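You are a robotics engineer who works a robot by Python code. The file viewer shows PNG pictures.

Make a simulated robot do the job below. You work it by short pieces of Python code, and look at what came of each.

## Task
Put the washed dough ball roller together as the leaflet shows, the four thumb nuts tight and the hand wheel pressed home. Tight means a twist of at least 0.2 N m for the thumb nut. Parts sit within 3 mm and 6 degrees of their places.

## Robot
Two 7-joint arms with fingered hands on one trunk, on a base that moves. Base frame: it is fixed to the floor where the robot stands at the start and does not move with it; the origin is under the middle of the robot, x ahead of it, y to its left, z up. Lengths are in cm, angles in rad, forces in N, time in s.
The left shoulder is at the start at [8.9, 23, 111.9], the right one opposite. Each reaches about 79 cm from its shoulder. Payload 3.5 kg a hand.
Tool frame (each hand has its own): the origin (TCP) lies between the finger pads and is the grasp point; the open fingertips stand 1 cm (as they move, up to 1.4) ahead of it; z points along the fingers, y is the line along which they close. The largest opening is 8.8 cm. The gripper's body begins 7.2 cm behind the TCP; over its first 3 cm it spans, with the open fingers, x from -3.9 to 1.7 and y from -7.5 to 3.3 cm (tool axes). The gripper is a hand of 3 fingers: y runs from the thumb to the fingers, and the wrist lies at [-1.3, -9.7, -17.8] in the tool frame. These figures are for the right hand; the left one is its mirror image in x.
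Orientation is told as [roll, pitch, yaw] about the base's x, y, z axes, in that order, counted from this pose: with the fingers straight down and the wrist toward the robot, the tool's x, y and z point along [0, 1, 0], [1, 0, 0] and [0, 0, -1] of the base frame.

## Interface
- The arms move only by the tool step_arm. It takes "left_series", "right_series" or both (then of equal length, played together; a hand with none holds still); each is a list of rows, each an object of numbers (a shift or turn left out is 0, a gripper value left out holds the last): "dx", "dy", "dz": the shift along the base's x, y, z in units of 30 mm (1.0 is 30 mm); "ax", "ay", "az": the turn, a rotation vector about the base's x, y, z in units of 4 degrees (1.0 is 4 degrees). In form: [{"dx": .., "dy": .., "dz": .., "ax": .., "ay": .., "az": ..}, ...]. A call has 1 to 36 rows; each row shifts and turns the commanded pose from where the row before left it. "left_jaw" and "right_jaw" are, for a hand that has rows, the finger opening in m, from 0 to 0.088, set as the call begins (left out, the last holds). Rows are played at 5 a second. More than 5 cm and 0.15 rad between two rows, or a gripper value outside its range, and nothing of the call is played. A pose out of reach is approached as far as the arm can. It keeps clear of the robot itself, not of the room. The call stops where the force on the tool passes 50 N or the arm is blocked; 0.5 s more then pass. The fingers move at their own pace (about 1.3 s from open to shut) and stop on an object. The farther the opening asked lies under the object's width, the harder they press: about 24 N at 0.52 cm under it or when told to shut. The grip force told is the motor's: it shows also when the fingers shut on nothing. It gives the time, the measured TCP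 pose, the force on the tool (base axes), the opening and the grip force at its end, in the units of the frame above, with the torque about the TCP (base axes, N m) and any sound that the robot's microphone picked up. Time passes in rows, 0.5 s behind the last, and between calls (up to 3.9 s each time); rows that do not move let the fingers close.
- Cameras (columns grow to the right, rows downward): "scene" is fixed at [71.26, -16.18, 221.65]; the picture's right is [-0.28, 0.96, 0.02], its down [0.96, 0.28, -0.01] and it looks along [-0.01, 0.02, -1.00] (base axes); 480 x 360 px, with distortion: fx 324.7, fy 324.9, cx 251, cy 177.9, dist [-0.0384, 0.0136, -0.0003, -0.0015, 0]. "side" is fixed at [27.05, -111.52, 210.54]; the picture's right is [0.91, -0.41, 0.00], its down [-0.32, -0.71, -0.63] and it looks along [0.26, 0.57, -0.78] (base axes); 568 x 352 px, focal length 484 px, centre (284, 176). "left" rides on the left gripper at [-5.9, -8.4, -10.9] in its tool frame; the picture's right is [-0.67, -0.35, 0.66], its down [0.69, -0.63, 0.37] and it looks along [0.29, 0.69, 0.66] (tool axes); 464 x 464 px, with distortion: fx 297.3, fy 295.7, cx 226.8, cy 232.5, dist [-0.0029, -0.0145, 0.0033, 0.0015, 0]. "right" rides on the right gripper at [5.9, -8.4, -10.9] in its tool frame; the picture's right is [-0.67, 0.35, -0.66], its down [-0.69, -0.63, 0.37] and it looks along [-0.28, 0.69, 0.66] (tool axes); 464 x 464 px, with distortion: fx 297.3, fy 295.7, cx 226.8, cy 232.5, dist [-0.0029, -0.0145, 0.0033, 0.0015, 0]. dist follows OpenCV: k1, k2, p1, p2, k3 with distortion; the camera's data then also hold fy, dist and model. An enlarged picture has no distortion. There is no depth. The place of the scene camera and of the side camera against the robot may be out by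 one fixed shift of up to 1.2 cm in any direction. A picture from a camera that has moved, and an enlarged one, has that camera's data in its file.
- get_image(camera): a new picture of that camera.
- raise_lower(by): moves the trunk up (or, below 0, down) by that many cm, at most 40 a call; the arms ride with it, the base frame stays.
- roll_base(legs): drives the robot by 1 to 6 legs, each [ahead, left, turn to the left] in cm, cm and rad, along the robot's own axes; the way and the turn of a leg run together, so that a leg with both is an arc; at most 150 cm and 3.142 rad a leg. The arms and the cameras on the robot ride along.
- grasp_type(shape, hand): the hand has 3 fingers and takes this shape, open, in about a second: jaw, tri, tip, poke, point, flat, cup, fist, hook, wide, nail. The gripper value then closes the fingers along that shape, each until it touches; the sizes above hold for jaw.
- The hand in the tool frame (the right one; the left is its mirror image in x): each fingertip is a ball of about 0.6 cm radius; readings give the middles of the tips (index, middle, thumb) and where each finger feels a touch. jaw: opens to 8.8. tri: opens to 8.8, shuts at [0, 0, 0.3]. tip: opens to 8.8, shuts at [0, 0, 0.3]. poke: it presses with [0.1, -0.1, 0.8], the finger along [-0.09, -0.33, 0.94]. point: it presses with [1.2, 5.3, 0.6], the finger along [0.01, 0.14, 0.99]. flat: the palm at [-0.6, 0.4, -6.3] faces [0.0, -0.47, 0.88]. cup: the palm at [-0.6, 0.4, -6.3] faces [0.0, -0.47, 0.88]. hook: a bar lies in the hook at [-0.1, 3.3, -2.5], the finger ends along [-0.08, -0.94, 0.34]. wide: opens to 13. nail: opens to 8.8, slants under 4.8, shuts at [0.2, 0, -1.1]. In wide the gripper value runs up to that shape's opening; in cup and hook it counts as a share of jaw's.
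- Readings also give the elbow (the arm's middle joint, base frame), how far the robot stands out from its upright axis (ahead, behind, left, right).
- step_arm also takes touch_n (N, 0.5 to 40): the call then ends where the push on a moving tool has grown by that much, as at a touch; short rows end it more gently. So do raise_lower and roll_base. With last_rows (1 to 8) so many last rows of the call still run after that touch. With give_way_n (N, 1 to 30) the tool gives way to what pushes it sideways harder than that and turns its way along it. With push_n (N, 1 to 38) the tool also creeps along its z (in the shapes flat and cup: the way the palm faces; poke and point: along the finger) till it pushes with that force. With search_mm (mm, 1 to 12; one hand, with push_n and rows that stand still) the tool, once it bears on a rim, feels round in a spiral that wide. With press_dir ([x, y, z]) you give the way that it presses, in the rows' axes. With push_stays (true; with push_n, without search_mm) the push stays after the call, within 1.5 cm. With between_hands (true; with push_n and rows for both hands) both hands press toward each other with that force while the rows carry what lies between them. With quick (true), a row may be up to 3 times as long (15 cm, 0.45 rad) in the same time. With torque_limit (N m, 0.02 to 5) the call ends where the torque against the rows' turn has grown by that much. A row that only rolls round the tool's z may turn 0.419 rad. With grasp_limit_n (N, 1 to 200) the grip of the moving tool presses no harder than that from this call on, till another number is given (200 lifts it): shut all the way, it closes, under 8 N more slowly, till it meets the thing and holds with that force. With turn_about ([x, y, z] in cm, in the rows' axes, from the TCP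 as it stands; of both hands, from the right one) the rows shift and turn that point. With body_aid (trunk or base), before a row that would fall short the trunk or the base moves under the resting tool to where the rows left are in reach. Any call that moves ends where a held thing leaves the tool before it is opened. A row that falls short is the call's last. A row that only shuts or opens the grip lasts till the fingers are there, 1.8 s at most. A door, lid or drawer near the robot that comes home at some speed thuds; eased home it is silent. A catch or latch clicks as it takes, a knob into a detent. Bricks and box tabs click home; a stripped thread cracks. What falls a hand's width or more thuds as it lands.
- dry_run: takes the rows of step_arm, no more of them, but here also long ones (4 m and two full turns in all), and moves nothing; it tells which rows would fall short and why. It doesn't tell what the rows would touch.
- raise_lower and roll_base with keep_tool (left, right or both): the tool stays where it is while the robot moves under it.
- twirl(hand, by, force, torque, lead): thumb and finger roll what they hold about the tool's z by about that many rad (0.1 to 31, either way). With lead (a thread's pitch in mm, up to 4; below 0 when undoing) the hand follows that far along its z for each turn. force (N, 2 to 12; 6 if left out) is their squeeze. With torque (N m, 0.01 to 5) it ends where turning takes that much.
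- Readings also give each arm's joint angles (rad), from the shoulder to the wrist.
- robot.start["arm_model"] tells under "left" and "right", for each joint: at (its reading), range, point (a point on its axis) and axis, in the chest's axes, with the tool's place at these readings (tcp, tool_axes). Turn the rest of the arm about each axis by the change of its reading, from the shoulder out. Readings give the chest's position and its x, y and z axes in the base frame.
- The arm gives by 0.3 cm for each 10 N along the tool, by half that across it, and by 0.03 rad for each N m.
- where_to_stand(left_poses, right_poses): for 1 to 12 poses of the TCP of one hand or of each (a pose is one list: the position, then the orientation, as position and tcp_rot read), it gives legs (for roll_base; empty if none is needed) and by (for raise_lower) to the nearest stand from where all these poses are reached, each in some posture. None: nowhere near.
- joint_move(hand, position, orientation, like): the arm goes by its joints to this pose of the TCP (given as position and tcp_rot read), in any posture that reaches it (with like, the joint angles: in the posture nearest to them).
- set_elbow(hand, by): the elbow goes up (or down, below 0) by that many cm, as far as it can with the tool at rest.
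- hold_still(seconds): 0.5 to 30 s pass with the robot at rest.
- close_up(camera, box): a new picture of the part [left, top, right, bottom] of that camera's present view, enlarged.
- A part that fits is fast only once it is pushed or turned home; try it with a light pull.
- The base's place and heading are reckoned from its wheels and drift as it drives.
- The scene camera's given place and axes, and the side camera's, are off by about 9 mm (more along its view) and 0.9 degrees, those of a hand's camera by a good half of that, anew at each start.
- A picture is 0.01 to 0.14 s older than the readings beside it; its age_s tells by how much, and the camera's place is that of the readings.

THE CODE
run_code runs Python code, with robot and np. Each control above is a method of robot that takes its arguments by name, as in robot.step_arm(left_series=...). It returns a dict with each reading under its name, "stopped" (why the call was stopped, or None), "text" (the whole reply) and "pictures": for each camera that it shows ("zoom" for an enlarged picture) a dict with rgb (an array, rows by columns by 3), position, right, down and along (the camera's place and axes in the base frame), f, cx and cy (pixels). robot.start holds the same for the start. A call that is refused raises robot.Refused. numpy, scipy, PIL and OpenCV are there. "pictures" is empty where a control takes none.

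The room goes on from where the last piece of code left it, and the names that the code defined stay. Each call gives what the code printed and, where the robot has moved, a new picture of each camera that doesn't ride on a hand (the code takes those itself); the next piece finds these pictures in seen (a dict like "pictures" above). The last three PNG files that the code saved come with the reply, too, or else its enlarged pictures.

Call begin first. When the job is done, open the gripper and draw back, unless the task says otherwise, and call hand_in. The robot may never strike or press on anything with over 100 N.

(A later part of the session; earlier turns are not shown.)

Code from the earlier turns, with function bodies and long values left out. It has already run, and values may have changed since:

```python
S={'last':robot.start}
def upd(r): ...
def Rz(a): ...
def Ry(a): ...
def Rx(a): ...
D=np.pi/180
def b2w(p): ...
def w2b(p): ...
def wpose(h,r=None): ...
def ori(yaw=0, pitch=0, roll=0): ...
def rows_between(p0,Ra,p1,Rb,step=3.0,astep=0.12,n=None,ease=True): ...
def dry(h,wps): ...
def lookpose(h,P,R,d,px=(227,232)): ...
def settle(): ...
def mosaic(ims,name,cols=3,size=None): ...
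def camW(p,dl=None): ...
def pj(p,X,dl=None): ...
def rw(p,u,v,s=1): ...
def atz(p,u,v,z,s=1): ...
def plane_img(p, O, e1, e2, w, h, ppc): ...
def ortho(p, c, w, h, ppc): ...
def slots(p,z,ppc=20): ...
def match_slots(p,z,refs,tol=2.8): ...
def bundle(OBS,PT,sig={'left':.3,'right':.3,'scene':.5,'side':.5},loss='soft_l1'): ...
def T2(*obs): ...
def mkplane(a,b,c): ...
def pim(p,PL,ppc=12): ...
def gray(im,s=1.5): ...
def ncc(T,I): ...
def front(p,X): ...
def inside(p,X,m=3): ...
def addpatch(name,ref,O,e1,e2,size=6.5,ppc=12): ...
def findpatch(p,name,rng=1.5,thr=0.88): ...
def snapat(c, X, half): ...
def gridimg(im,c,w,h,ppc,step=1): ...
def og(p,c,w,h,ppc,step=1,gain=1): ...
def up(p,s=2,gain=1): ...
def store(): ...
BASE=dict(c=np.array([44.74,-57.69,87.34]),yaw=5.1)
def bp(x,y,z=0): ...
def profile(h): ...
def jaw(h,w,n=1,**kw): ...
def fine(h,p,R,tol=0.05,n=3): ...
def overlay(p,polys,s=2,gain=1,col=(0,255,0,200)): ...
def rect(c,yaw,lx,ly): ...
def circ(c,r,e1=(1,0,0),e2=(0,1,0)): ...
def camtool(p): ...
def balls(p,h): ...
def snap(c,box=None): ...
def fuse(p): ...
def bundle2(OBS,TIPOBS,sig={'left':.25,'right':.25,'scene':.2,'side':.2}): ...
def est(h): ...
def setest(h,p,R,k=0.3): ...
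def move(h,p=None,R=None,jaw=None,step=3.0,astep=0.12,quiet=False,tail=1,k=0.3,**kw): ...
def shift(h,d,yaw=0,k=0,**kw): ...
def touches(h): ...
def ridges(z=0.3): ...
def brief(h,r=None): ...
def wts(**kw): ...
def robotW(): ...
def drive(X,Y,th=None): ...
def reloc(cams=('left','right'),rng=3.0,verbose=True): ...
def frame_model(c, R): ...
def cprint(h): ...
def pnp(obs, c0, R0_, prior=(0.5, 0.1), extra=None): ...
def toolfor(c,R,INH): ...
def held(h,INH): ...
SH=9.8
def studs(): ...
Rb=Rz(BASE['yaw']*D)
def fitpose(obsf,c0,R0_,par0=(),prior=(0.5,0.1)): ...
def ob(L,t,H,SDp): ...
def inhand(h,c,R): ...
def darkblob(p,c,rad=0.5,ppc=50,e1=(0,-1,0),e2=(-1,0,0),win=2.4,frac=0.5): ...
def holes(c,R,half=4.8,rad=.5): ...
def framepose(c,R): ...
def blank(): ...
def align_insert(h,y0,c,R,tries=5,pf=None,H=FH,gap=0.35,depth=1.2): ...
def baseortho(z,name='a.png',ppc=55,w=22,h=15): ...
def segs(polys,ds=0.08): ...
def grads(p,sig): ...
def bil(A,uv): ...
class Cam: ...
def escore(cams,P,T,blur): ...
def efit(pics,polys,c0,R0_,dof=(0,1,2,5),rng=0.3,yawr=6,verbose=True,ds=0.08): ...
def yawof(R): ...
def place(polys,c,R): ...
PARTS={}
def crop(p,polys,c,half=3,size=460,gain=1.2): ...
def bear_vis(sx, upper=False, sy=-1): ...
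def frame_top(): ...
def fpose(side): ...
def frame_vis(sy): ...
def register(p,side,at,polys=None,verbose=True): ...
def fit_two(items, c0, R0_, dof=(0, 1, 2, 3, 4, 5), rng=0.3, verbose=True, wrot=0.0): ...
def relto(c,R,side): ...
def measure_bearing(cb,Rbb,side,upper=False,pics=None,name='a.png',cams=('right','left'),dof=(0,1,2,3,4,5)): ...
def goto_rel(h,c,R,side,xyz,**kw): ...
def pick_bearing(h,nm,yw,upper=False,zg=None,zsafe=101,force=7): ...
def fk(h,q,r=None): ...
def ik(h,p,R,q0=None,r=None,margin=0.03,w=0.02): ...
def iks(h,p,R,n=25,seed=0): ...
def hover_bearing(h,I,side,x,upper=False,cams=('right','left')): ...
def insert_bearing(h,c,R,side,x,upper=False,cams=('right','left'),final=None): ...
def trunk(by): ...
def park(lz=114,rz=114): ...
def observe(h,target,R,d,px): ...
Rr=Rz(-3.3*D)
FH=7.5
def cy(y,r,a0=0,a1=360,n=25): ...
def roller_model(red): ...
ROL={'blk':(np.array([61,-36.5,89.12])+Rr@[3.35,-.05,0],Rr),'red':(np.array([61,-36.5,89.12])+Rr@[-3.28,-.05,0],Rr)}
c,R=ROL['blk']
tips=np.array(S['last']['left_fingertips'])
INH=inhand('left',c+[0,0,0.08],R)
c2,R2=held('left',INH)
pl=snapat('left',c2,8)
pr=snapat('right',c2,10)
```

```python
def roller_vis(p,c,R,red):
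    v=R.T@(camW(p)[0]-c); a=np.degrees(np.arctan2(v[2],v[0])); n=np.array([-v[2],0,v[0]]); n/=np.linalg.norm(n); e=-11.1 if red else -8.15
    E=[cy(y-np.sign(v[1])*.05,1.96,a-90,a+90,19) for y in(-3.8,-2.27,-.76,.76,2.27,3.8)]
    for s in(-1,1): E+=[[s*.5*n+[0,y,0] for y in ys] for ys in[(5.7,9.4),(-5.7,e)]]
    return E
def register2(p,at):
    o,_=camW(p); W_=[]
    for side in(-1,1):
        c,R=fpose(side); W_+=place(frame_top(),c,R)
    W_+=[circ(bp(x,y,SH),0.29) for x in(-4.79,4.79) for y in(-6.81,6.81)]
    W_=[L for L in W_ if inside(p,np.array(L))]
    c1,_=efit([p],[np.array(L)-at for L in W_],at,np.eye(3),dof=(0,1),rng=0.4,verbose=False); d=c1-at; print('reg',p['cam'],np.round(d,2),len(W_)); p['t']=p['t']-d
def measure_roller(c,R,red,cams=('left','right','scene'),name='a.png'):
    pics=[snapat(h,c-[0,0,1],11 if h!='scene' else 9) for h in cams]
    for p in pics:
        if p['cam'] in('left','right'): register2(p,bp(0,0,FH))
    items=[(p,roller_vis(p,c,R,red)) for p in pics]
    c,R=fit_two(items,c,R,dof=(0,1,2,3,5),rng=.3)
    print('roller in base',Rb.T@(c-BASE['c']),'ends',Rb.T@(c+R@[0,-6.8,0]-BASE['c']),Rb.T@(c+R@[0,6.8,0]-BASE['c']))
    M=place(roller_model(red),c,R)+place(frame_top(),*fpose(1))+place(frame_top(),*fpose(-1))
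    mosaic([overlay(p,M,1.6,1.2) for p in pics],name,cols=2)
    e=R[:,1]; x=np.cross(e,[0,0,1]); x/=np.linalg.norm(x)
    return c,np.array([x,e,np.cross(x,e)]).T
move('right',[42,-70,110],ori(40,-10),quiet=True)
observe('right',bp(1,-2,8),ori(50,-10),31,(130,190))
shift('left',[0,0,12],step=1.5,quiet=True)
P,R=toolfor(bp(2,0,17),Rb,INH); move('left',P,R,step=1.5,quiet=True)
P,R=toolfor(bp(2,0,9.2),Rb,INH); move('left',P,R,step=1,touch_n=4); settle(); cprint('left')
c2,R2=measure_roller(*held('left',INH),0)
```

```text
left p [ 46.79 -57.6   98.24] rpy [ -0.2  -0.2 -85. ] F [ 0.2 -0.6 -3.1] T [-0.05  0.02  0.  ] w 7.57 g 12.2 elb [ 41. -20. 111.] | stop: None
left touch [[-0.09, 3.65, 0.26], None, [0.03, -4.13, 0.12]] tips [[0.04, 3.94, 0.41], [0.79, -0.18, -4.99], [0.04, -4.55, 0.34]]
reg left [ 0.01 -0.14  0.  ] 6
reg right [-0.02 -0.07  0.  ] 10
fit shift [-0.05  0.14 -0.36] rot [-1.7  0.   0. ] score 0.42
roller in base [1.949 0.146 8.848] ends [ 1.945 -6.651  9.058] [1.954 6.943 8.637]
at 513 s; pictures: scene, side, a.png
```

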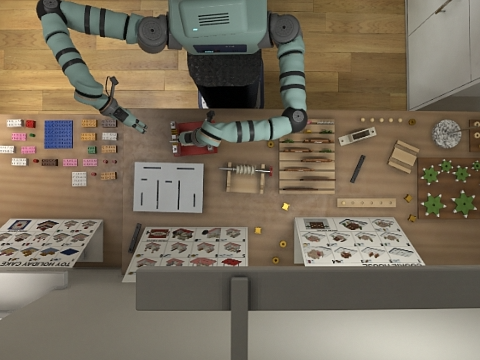

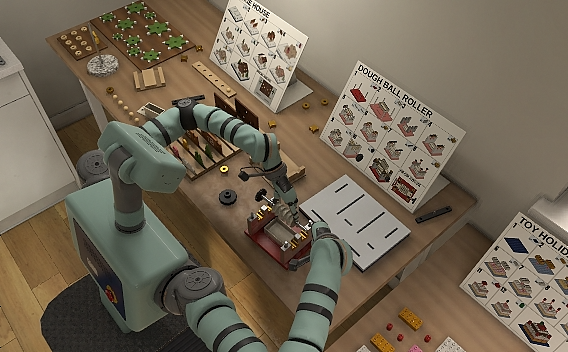

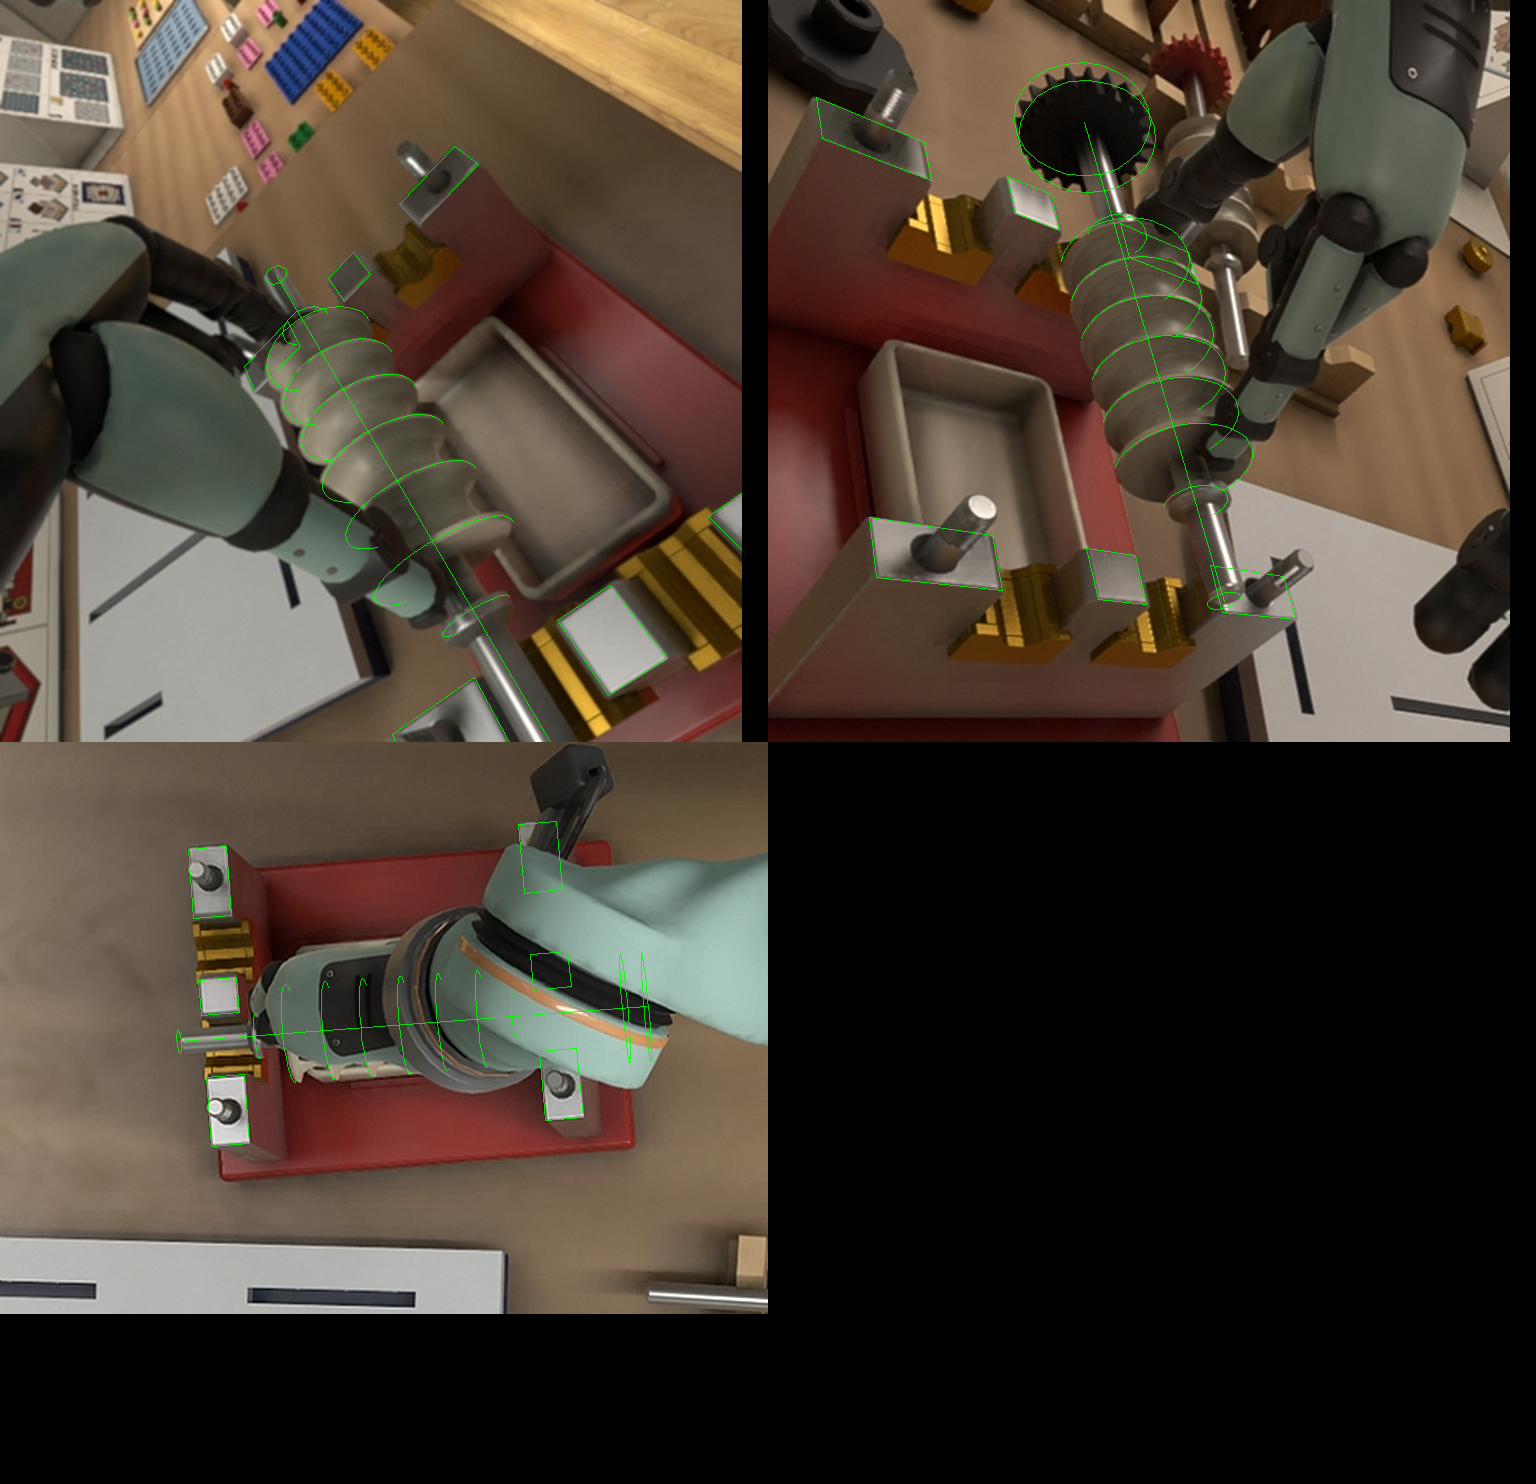

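```python
I=inhand('left',c2,R2); P,R=toolfor(bp(1.98,0.02,7.2),Rb,I); move('left',P,R,step=0.5,k=0,touch_n=3,tail=0)
if not S['last']['stopped']: shift('left',[0,0,-1.5],step=0.15,touch_n=3.5,tail=0)
settle(); brief('left'); cprint('left')
c2,R2=measure_roller(*held('left',I),0,cams=('left','right'))
```

```text
left p [ 46.84 -57.93  96.56] rpy [ -0.2   1.5 -84.6] F [ 0.4 -0.4 -3. ] T [-0.    0.02 -0.01] w 7.57 g 11.8 elb [ 41. -21. 111.] | stop: None
left p [ 46.91 -57.93  95.32] rpy [ -0.2   1.7 -84.8] F [-0.4  0.1 -0.3] T [ 0.08  0.05 -0.03] w 7.57 g 11.8 elb [ 41. -21. 110.] | stop: stopped in row 10 (left hand): the force on the tool changed by as much as was asked
left p [ 46.9  -57.92  95.32] rpy [ -0.2   1.7 -84.8] F [-0.5 -0.1 -0.4] T [ 0.08  0.04 -0.05] w 7.57 g 11.2 elb [ 41. -21. 110.] | stop: None
left touch [[-0.13, 3.63, 0.16], None, [-0.02, -4.11, 0.08]] tips [[0.01, 3.89, 0.4], [0.79, -0.18, -4.99], [0.04, -4.55, 0.34]]
reg left [-0.   -0.17  0.  ] 6
reg right [-0.01 -0.07  0.  ] 9
fit shift [0.02 0.08 0.04] rot [0.4 0.  0.3] score 0.48
roller in base [ 2.016 -0.026  5.981] ends [ 2.059 -6.825  5.935] [1.973 6.774 6.027]
at 517 s; pictures: scene, side, a.png
```

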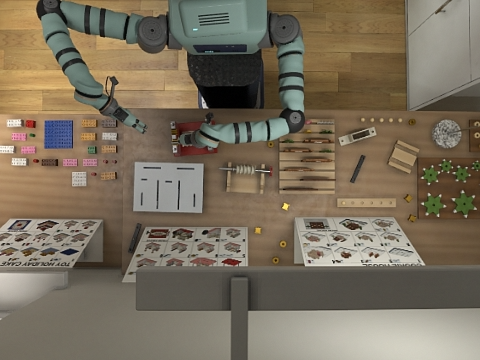

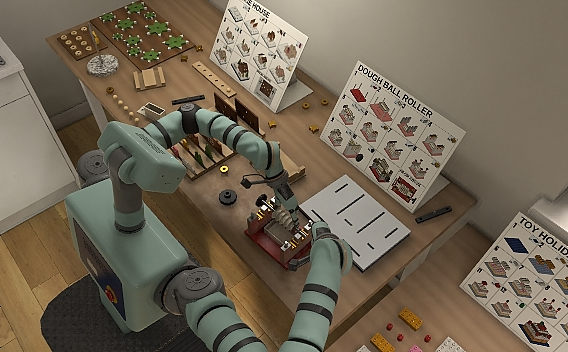

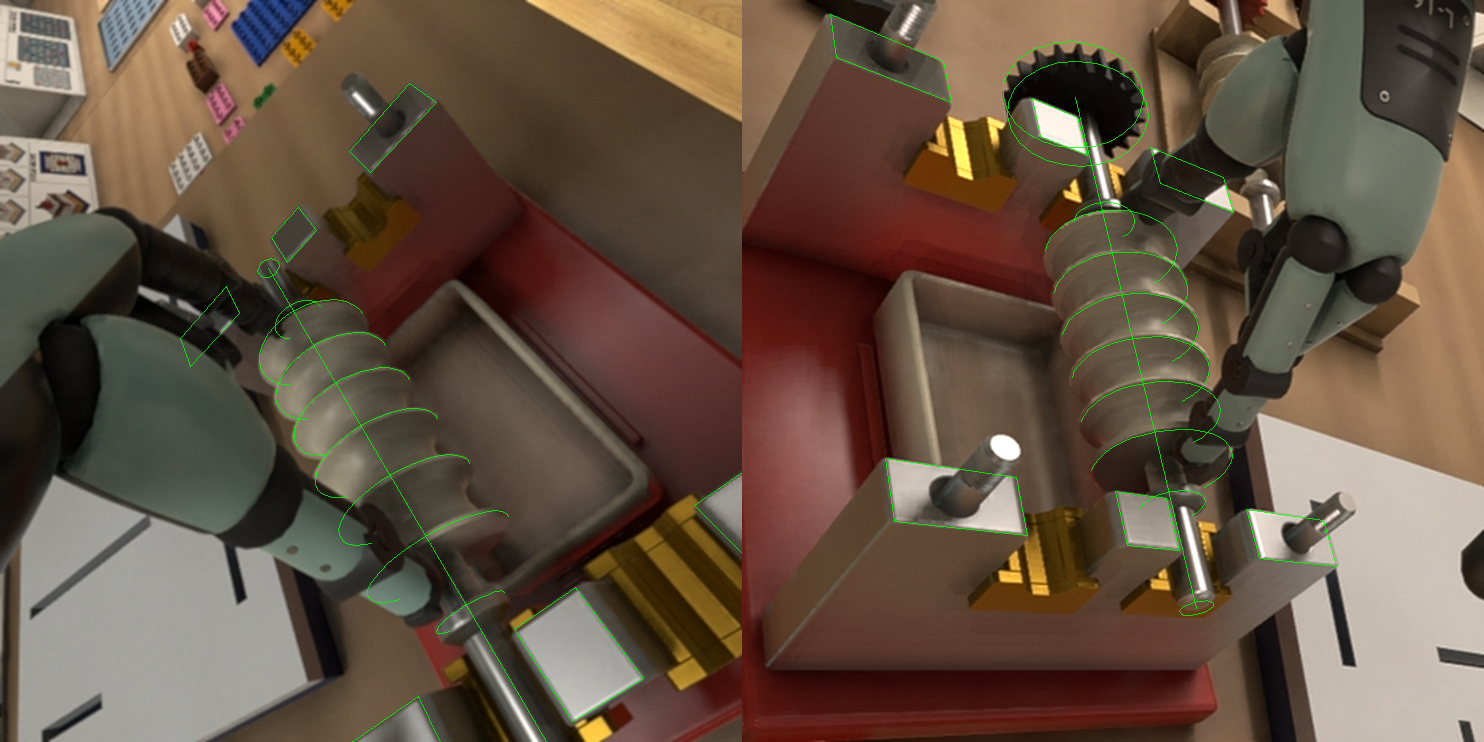

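```python
jaw('left',8.6); cprint('left'); shift('left',[0,0,11],step=1,touch_n=3)
c,R=ROL['red']; c=c+[0,-0.05,0.08]
move('left',c+[0,0,15],ori(-93.3),jaw=8.8,quiet=True); move('left',c+[0,0,4.2],ori(-93.3),quiet=True); settle()
pl=snapat('left',c,9); c1,R1=fit_two([(pl,roller_vis(pl,c,R,1))],c,R,dof=(0,1),rng=.3); P,Q=camtool(pl); d=(est('left')[0]-P)*.5
move('left',[c1[0]+d[0],c1[1]+d[1],c[2]+1.95],ori(-93.3),step=0.3,touch_n=2,tail=0); cprint('left')
jaw('left',8.15); cprint('left')
shift('left',[0,0,-0.5],step=0.1,touch_n=2,tail=0); cprint('left')
pl2=snapat('left',c,8)
mosaic([overlay(pl,place(roller_model(1),c1,R1),1.6,1.2),overlay(pl2,place(roller_model(1),c1,R1),1.6,1.2)],'a.png')
```

```text
left touch None tips [[-0.02, 4.8, 0.22], [0.66, -0.3, -3.99], [0.0, -4.96, 0.19]]
left p [ 47.03 -58.12 106.39] rpy [ -0.2   1.5 -84.6] F [ 0.1 -0.   1.6] T [-0.01 -0.01 -0.02] w 8.19 g 0.1 elb [ 40. -22. 117.] | stop: None
fit shift [-0.02 -0.08  0.  ] rot [0. 0. 0.] score 0.36
left p [ 57.87 -36.37  91.36] rpy [ -0.1   0.2 -93.2] F [-0.2 -0.4  0. ] T [ 0.02 -0.02  0.  ] w 8.38 g 0.1 elb [ 37.  -9. 105.] | stop: None
left touch None tips [[-0.02, 4.8, 0.22], [0.66, -0.3, -3.99], [-0.07, -5.06, 0.09]]
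left touch None tips [[-0.05, 4.53, 0.27], [0.77, -0.32, -3.89], [-0.09, -4.58, 0.18]]
left p [ 57.68 -36.33  90.98] rpy [ -0.1   0.2 -93.2] F [-0.3  0.2  1.7] T [ 0.06 -0.02  0.02] w 7.64 g 0.1 elb [ 37.  -9. 104.] | stop: stopped in row 5 (left hand): the force on the tool changed by as much as was asked
left touch [[-0.15, 5.15, 0.73], None, [-0.06, -4.97, 0.7]] tips [[0.03, 4.58, 0.14], [0.79, -0.3, -4.03], [-0.09, -4.58, 0.18]]
at 532 s; pictures: scene, side, a.png
```

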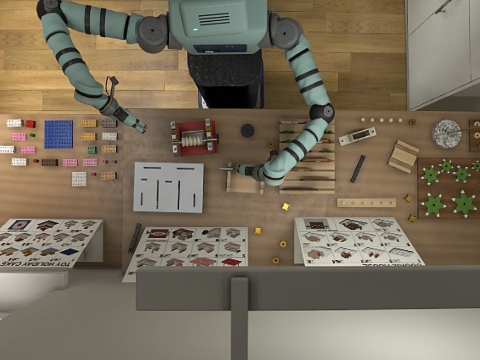

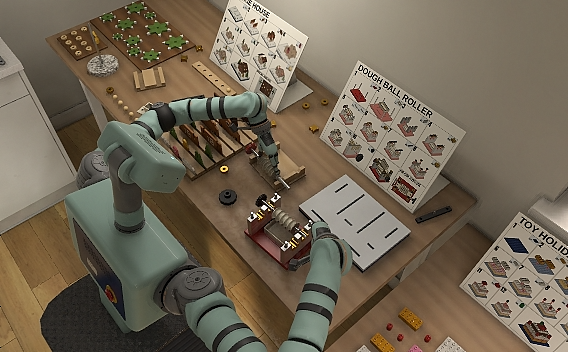

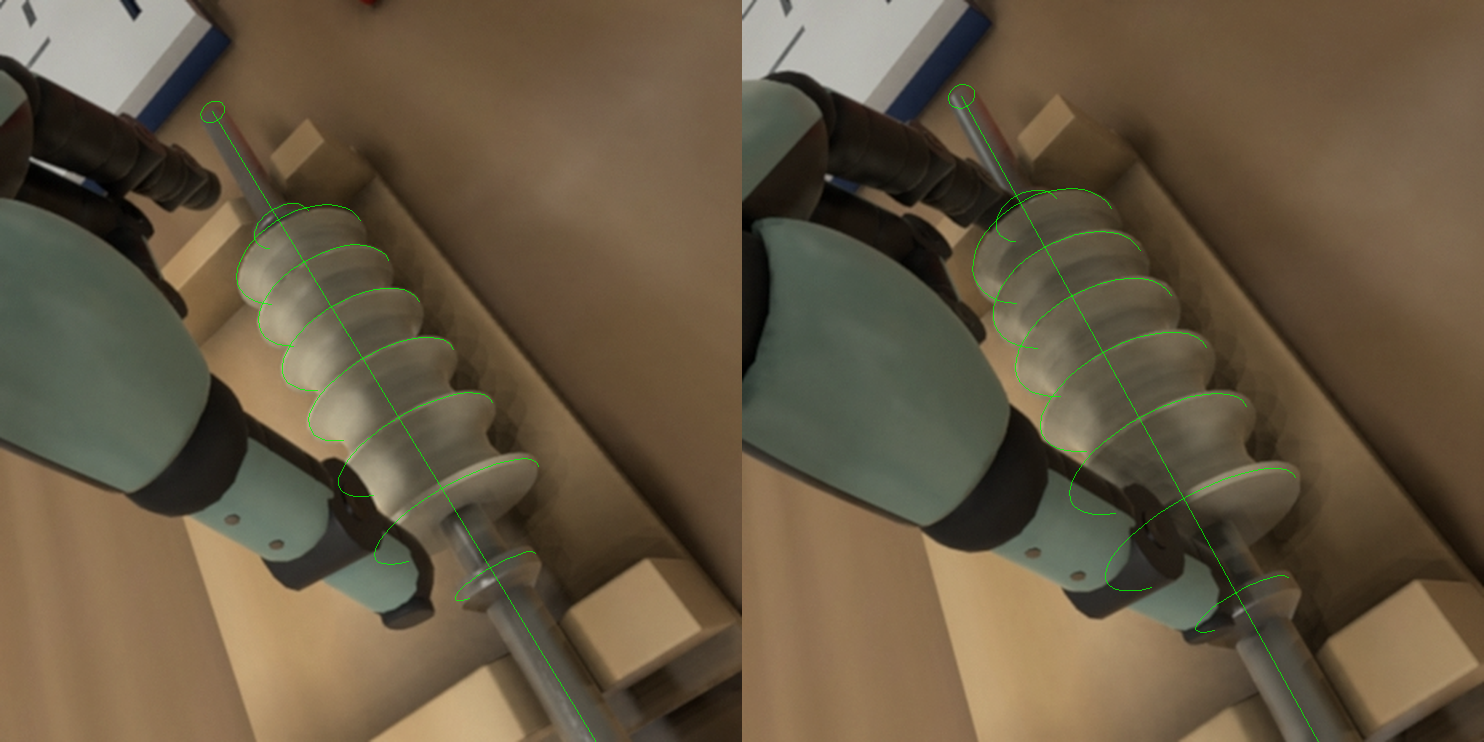

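```python
jaw('left',0,grasp_limit_n=14); settle(); cprint('left')
INH=inhand('left',c1+[0,0,-0.15],R1)
shift('left',[0,0,0.6],step=0.2,tail=2); shift('left',[0,0,14],step=1.5,quiet=True); cprint('left')
P,R=toolfor(bp(-2,0,17),Rb,INH); move('left',P,R,step=1.5,quiet=True)
P,R=toolfor(bp(-2.05,0,9.4),Rb,INH); move('left',P,R,step=1,touch_n=4); settle(); cprint('left')
c2,R2=measure_roller(*held('left',INH),1,cams=('left','right','scene'))
```

```text
left touch [[0.06, 3.89, 0.07], None, [0.02, -3.87, 0.02]] tips [[0.0, 4.13, 0.26], [0.68, -0.33, -4.47], [0.01, -4.28, 0.28]]
left p [ 57.7  -36.34  91.31] rpy [ -0.1   0.2 -93.2] F [ 0.1 -0.4 -2.1] T [-0.01 -0.03 -0.01] w 7.13 g 13.9 elb [ 37.  -9. 105.] | stop: None
left touch [[0.05, 3.82, 0.08], None, [0.02, -3.87, -0.04]] tips [[0.0, 4.13, 0.26], [0.65, -0.21, -4.92], [0.01, -4.28, 0.28]]
left p [ 42.88 -57.88  98.68] rpy [  0.2   0.2 -85.3] F [-0.7  0.4 -2.6] T [-0.02  0.01  0.01] w 7.02 g 13.8 elb [ 41. -20. 112.] | stop: None
left touch [[-0.04, 3.78, 0.16], None, [-0.01, -3.84, -0.06]] tips [[0.0, 4.13, 0.26], [0.66, -0.19, -4.99], [-0.01, -4.36, 0.14]]
reg left [-0.02 -0.1   0.  ] 7
reg right [-0.02 -0.08  0.  ] 10
fit shift [0.   0.19 0.16] rot [ 0.4  0.  -0.2] score 0.4
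roller in base [-1.978  0.157  9.563] ends [-2.021 -6.643  9.518] [-1.936  6.957  9.608]
at 545 s; pictures: scene, side, a.png
```

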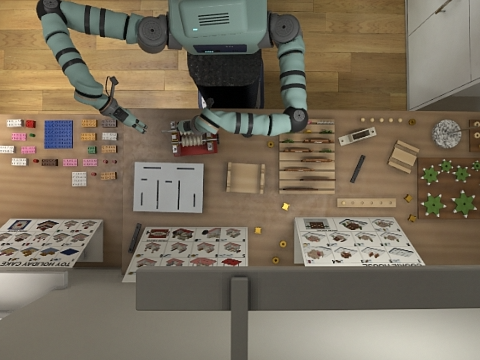

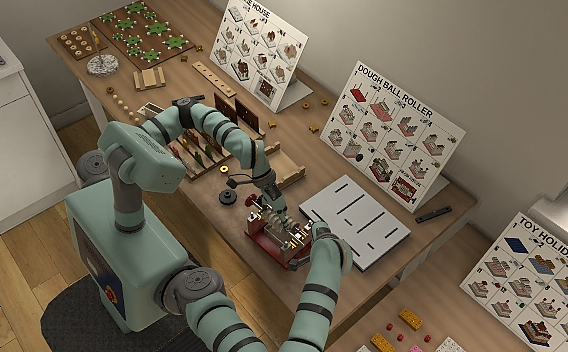

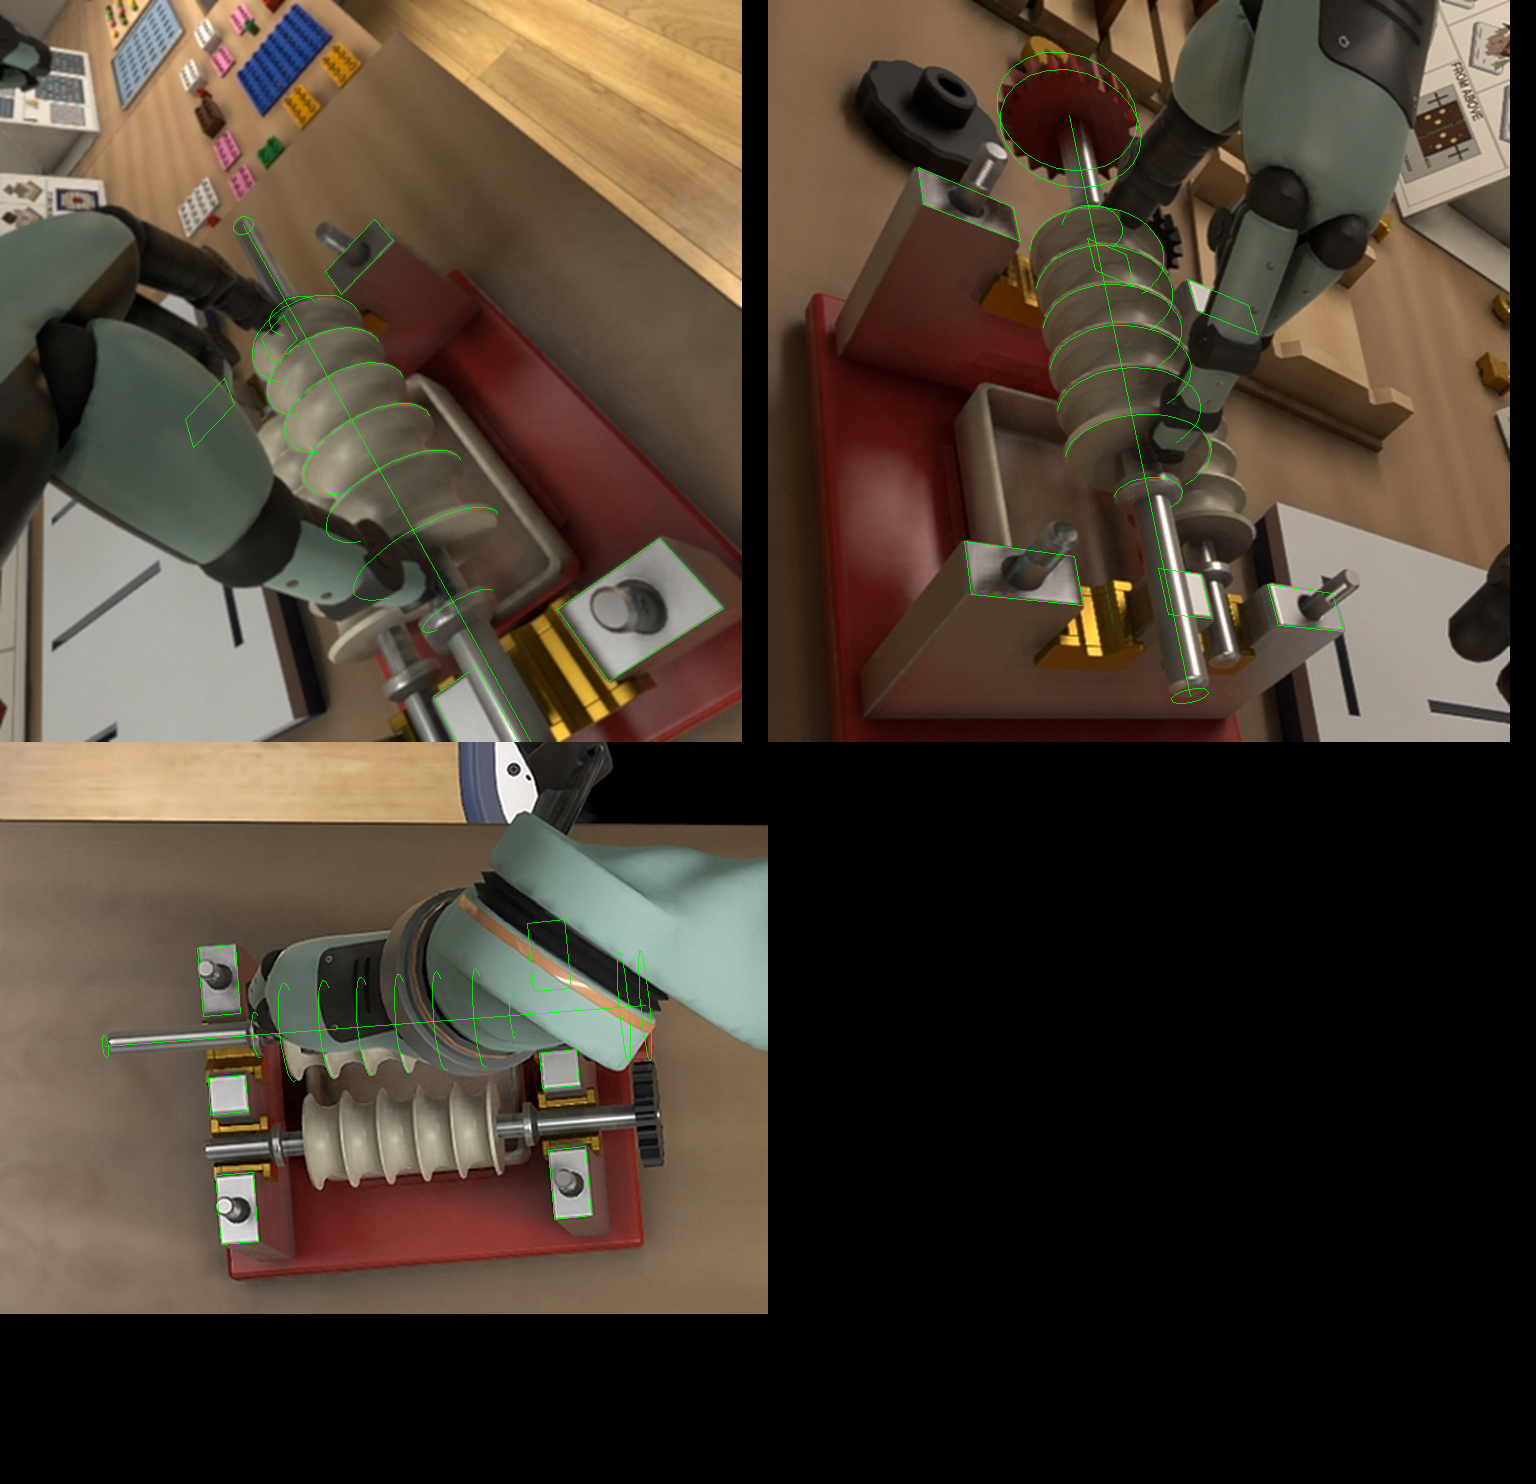

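```python
I=inhand('left',c2,R2); P,R=toolfor(bp(-2.1,0.03,8.3),Rb,I); move('left',P,R,step=0.5,k=0,touch_n=3,tail=0)
if not S['last']['stopped']: shift('left',[0,0,-2.6],step=0.12,touch_n=3.5,tail=0)
settle(); brief('left'); cprint('left')
c2,R2=measure_roller(*held('left',I),1,cams=('left','right'))
```

```text
left p [ 42.75 -57.93  97.37] rpy [  0.1  -0.2 -84.6] F [-0.5  0.5 -2.9] T [-0.01  0.   -0.03] w 7.02 g 14.3 elb [ 41. -20. 111.] | stop: None
left p [ 42.87 -58.03  94.97] rpy [  0.1  -0.1 -84.6] F [ 1.  -1.4 -1.6] T [ 0.02 -0.01  0.  ] w 7.08 g 14.1 elb [ 41. -19. 110.] | stop: stopped in row 22 (left hand): the force on the tool changed by as much as was asked
left p [ 42.86 -58.04  94.96] rpy [  0.1  -0.1 -84.6] F [-0.5 -0.4 -1.4] T [ 0.02 -0.03  0.  ] w 7.08 g 14.2 elb [ 41. -19. 110.] | stop: None
left touch [[-0.01, 3.77, 0.1], None, [-0.01, -3.9, 0.03]] tips [[0.0, 4.13, 0.26], [0.66, -0.19, -4.99], [-0.01, -4.36, 0.14]]
reg left [ 0.06 -0.12  0.  ] 7
reg right [-0.01 -0.06  0.  ] 10
fit shift [-0.19  0.13  0.09] rot [0.1 0.  0.4] score 0.5
roller in base [-2.065  0.08   5.942] ends [-2.015 -6.72   5.916] [-2.114  6.88   5.968]
at 552 s; pictures: scene, side, a.png
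```

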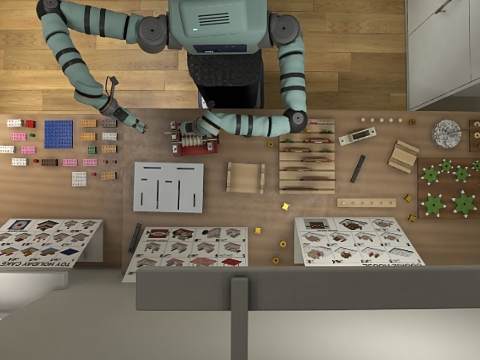

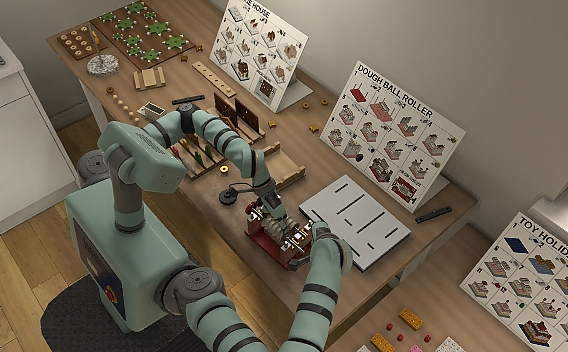

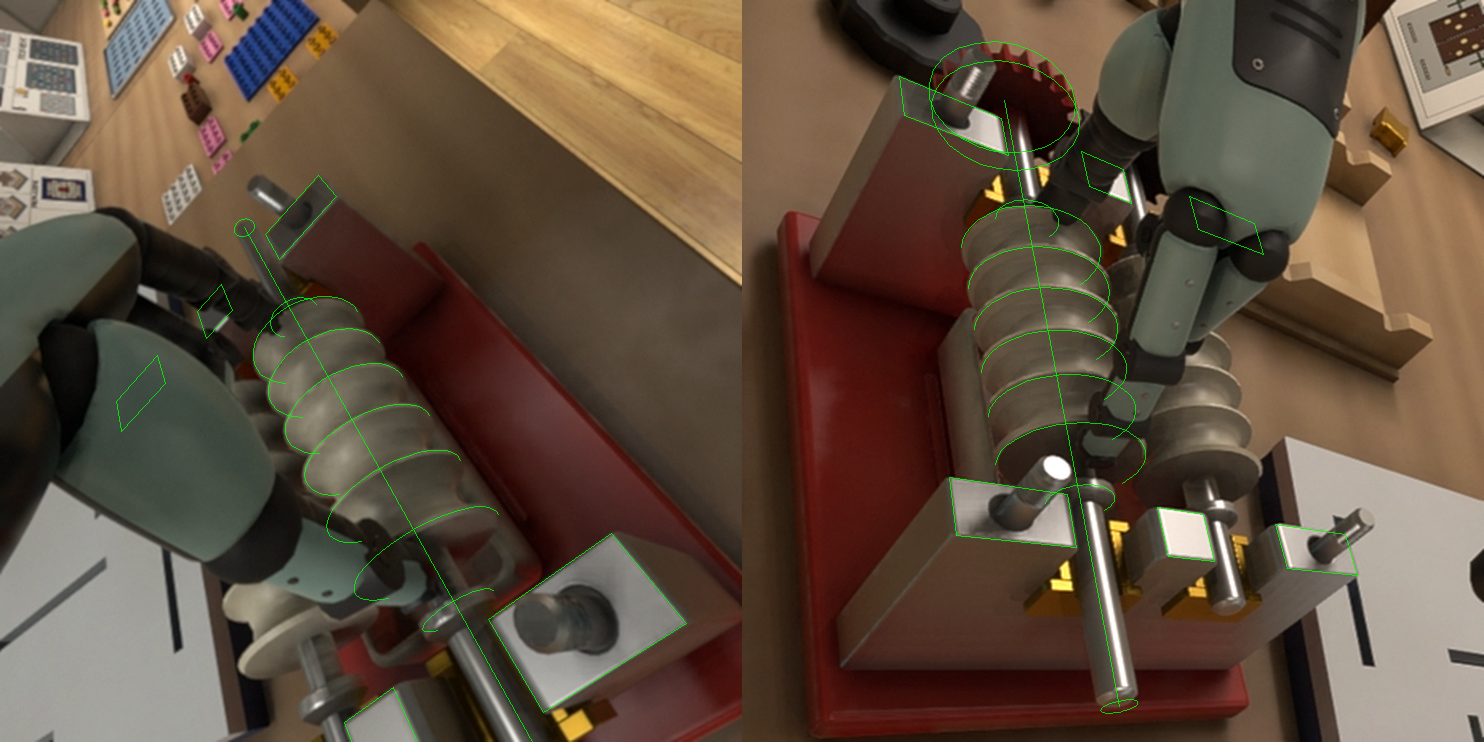

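```python
jaw('left',8.3); cprint('left'); shift('left',[0,0,12],step=1,touch_n=4)
move('left',[40,-15,114],ori(0),quiet=True); move('right',[34,-92,112],ori(30),quiet=True); settle()
baseortho(6.0,'a.png',ppc=48,w=26,h=15)
up(snapat('side',bp(0,2,6),8),2,1.3).save('b.png')
```

```text
left touch [None, None, [-0.13, -4.98, 0.74]] tips [[-0.01, 4.64, 0.26], [0.66, -0.28, -3.97], [0.0, -5.02, 0.07]]
left p [ 42.72 -58.1  107.07] rpy [  0.1  -0.1 -84.8] F [ 0.7 -0.6  0.5] T [ 0.02  0.02 -0.01] w 8.13 g 0.1 elb [ 40. -20. 118.] | stop: None
at 565 s; pictures: scene, side, a.png, b.png
```

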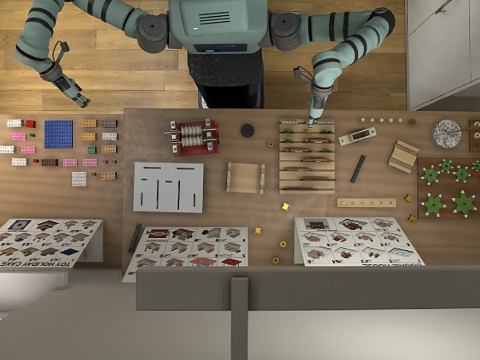

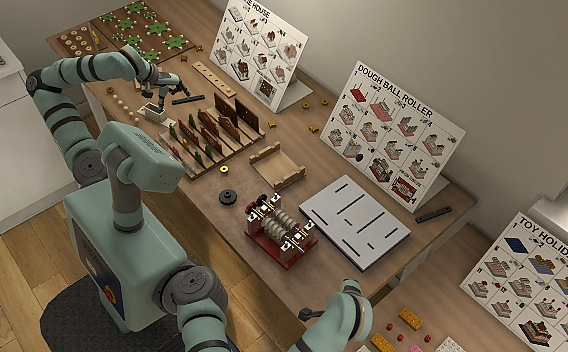

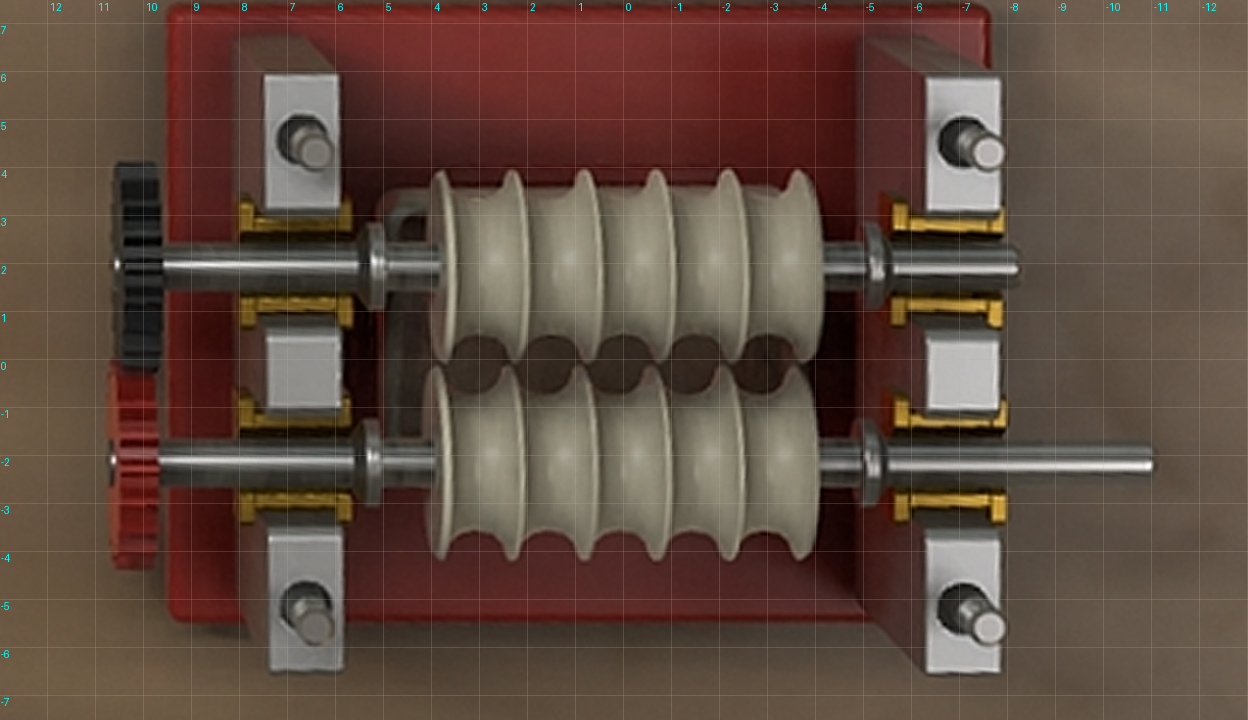

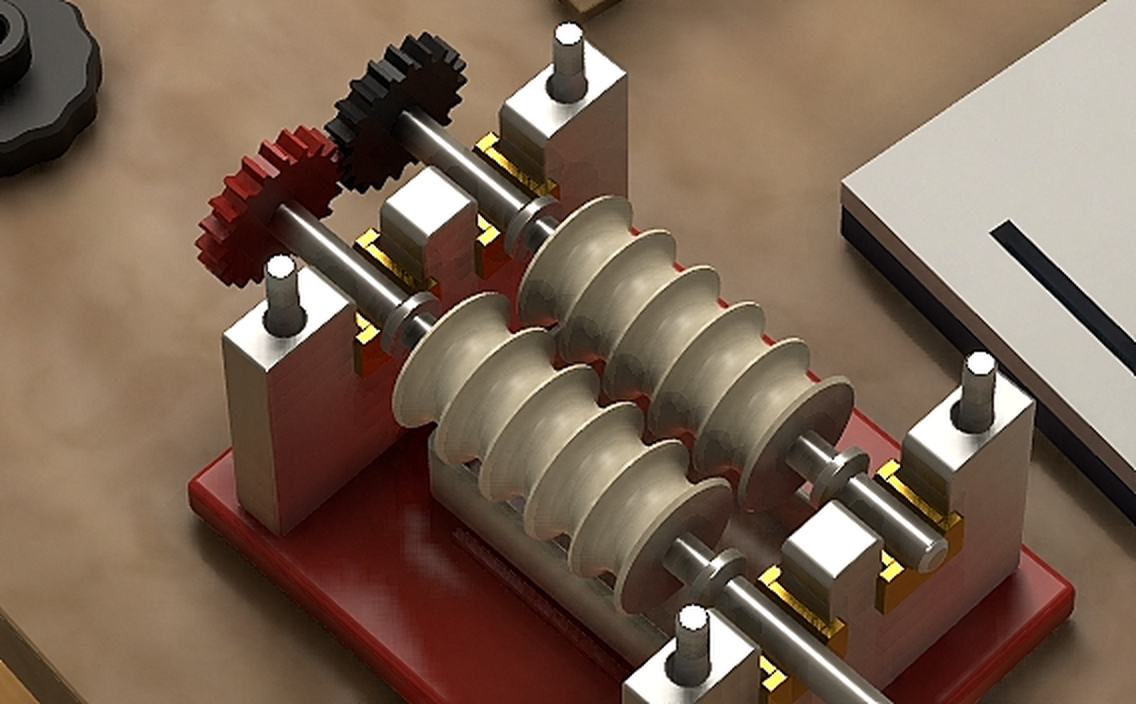

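```python
a=snapat('scene',[63,-14,92],10); b=snapat('side',[63,-14,92],10)
up(a,2,1.4).save('a.png'); up(b,2,1.4).save('b.png')
```

```text
at 565 s; pictures: a.png, b.png
```

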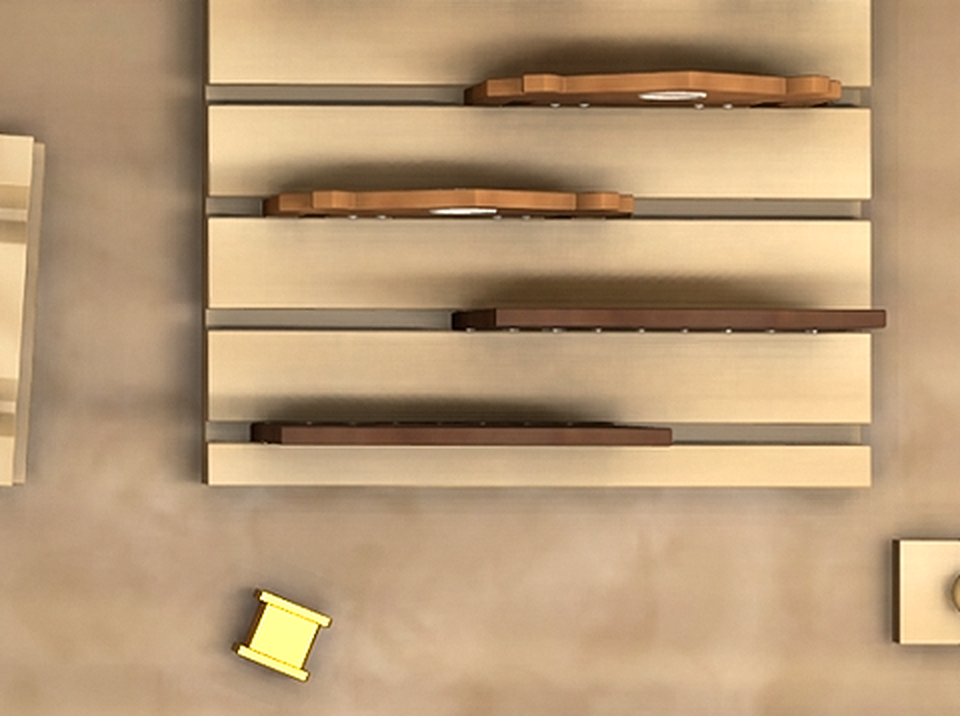

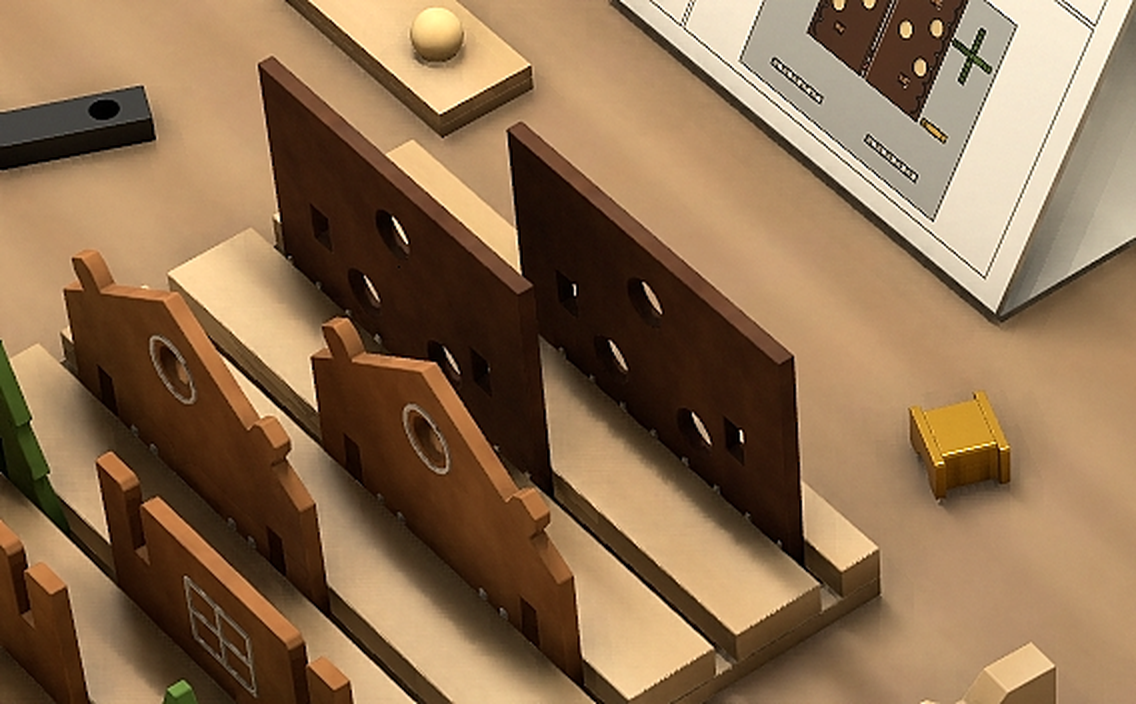

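```python
print(T2((a,282,444,2),(b,794,355,2)),T2((a,672,444,2),(b,521,122,2)),T2((a,460,190,2),(b,432,361,2)))
for k in ['U1','U2','U3','U4']: print(k,PARTS[k][0],yawof(PARTS[k][1])+90)
print(S['last']['left_joint angles'])
```

```text
(array([ 65.866, -21.037,  95.388]), [0.03325624496724012, 0.033256244967216755]) (array([65.804, -8.303, 95.35 ]), [0.04467499494834995, 0.044674994948355924]) (array([ 57.562, -15.35 ,  96.149]), [0.008602327389829138, 0.008602327389837884])
U1 [ 72.613 -19.998  87.336] -21.504021964266357
U2 [ 82.499 -31.366  87.345] 176.80716600840387
U3 [69.183 32.086 87.173] 137.18175579986558
U4 [77.529 33.58  87.234] 64.90055576091434
[2.004, 1.929, -1.068, 2.283, 2.34, -1.77, 1.412]
at 565 s; pictures: none, as the robot has not moved
```

```python
def hover_upper(h,nm,yw,pitch=0,zsafe=101,zh=90.2):
    c,R=PARTS[nm]; Q=ori(yw,pitch); R=Rz((yw-90)*D)
    t=dry(h,[([c[0],c[1],zsafe],Q),([c[0],c[1],87.1],Q)]).split('\n')[0]
    if 'every row' not in t: print(t); return None
    move(h,[c[0],c[1],zsafe],Q,jaw=3.9,quiet=True); move(h,[c[0],c[1],zh],Q,step=1.5,touch_n=3); settle()
    p=snapat(h,c,4); sx=-1 if h=='right' else 1
    c=np.array([c[0],c[1],87.42]); c1,R1=fit_two([(p,bear_vis(sx,True))],c,R,dof=(0,1,5),rng=.5)
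    P,_=camtool(p); c1=c1+(est(h)[0]-P)*[.5,.5,0]
    S['img']=crop(p,place(bear_vis(sx,True),c1,R1),c1,3.5,500,1.3); S['img'].save('c.png')
    return c1,R1
def grab_upper(h,c1,R1,yw,pitch=0,force=6,hb=1.0):
    Q=ori(yw,pitch); sx=-1 if h=='right' else 1; tipz=Q@[0,0,.22]
    move(h,[c1[0]-tipz[0],c1[1]-tipz[1],87.7],Q,jaw=3.3,step=0.6,quiet=True,touch_n=2)
    if S['last']['stopped']: cprint(h); return None
    shift(h,[0,0,-1.2],step=0.12,touch_n=1.8,tail=0,quiet=True); cprint(h)
    tc=[t for t in S['last'].get(h+'_touch') or [] if t]; dz=max([-(Q@np.array(t))[2] for t in tc]) if tc else 0.9+2.3*np.sin(pitch*D)
    up_=max(0.03,hb+0.22-dz); print('tip below TCP',dz,'up',up_)
    shift(h,[0,0,up_],quiet=True)
    jaw(h,0,grasp_limit_n=force); settle(); cprint(h)
    shift(h,[0,0,3],step=0.6); settle(); cprint(h)
    p2=snapat(h,est(h)[0],4); P,Q=camtool(p2)
    cb,Rbb=fit_two([(p2,bear_vis(sx,True))],P+tipz*[1,1,0]+[0,0,1.47-dz-up_]-Q[:,1]*[.1,.1,0],R1,dof=(0,1,3,4,5),rng=.3,wrot=.5)
    I=(Q.T@(cb-P),Q.T@Rbb); print('in hand',I[0])
    mosaic([S['img'],crop(p2,place(bear_vis(sx,True),cb,Rbb),cb,3.5,500,1.3)],'c.png')
    return I
park(); drive(7,-45.5); reloc()
move('left',[66,-24,108],ori(-21.5,6),quiet=True)
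c1,R1=hover_upper('left','U1',-21.5,6)
up(snapat('side',[68,-20,95],8),2,1.4).save('b.png')
```

```text
robot [  7.236 -45.622   0.029]
reloc [ 0.042  0.035 -0.001] [('l', 'A01'), ('l', 'A02'), ('l', 'A12'), ('r', 'A02'), ('r', 'A11'), ('r', 'A12'), ('r', 'A20'), ('r', 'A21'), ('r', 'A22'), ('r', 'A30'), ('r', 'A31'), ('r', 'A32'), ('r', 'P0'), ('r', 'P1'), ('r', 'P2'), ('r', 'P3')] rms 0.2 robot [  7.272 -45.513   0.027]
left p [ 72.65 -20.03  90.2 ] rpy [  0.2   6.  -21.4] F [-0.7 -0.6  0.4] T [-0.02  0.01 -0.02] w 3.79 g 0.0 elb [ 40.  -4. 107.] | stop: None
fit shift [ 0.01 -0.08  0.  ] rot [0.  0.  1.5] score 0.52
at 580 s; pictures: scene, side, c.png, b.png
```

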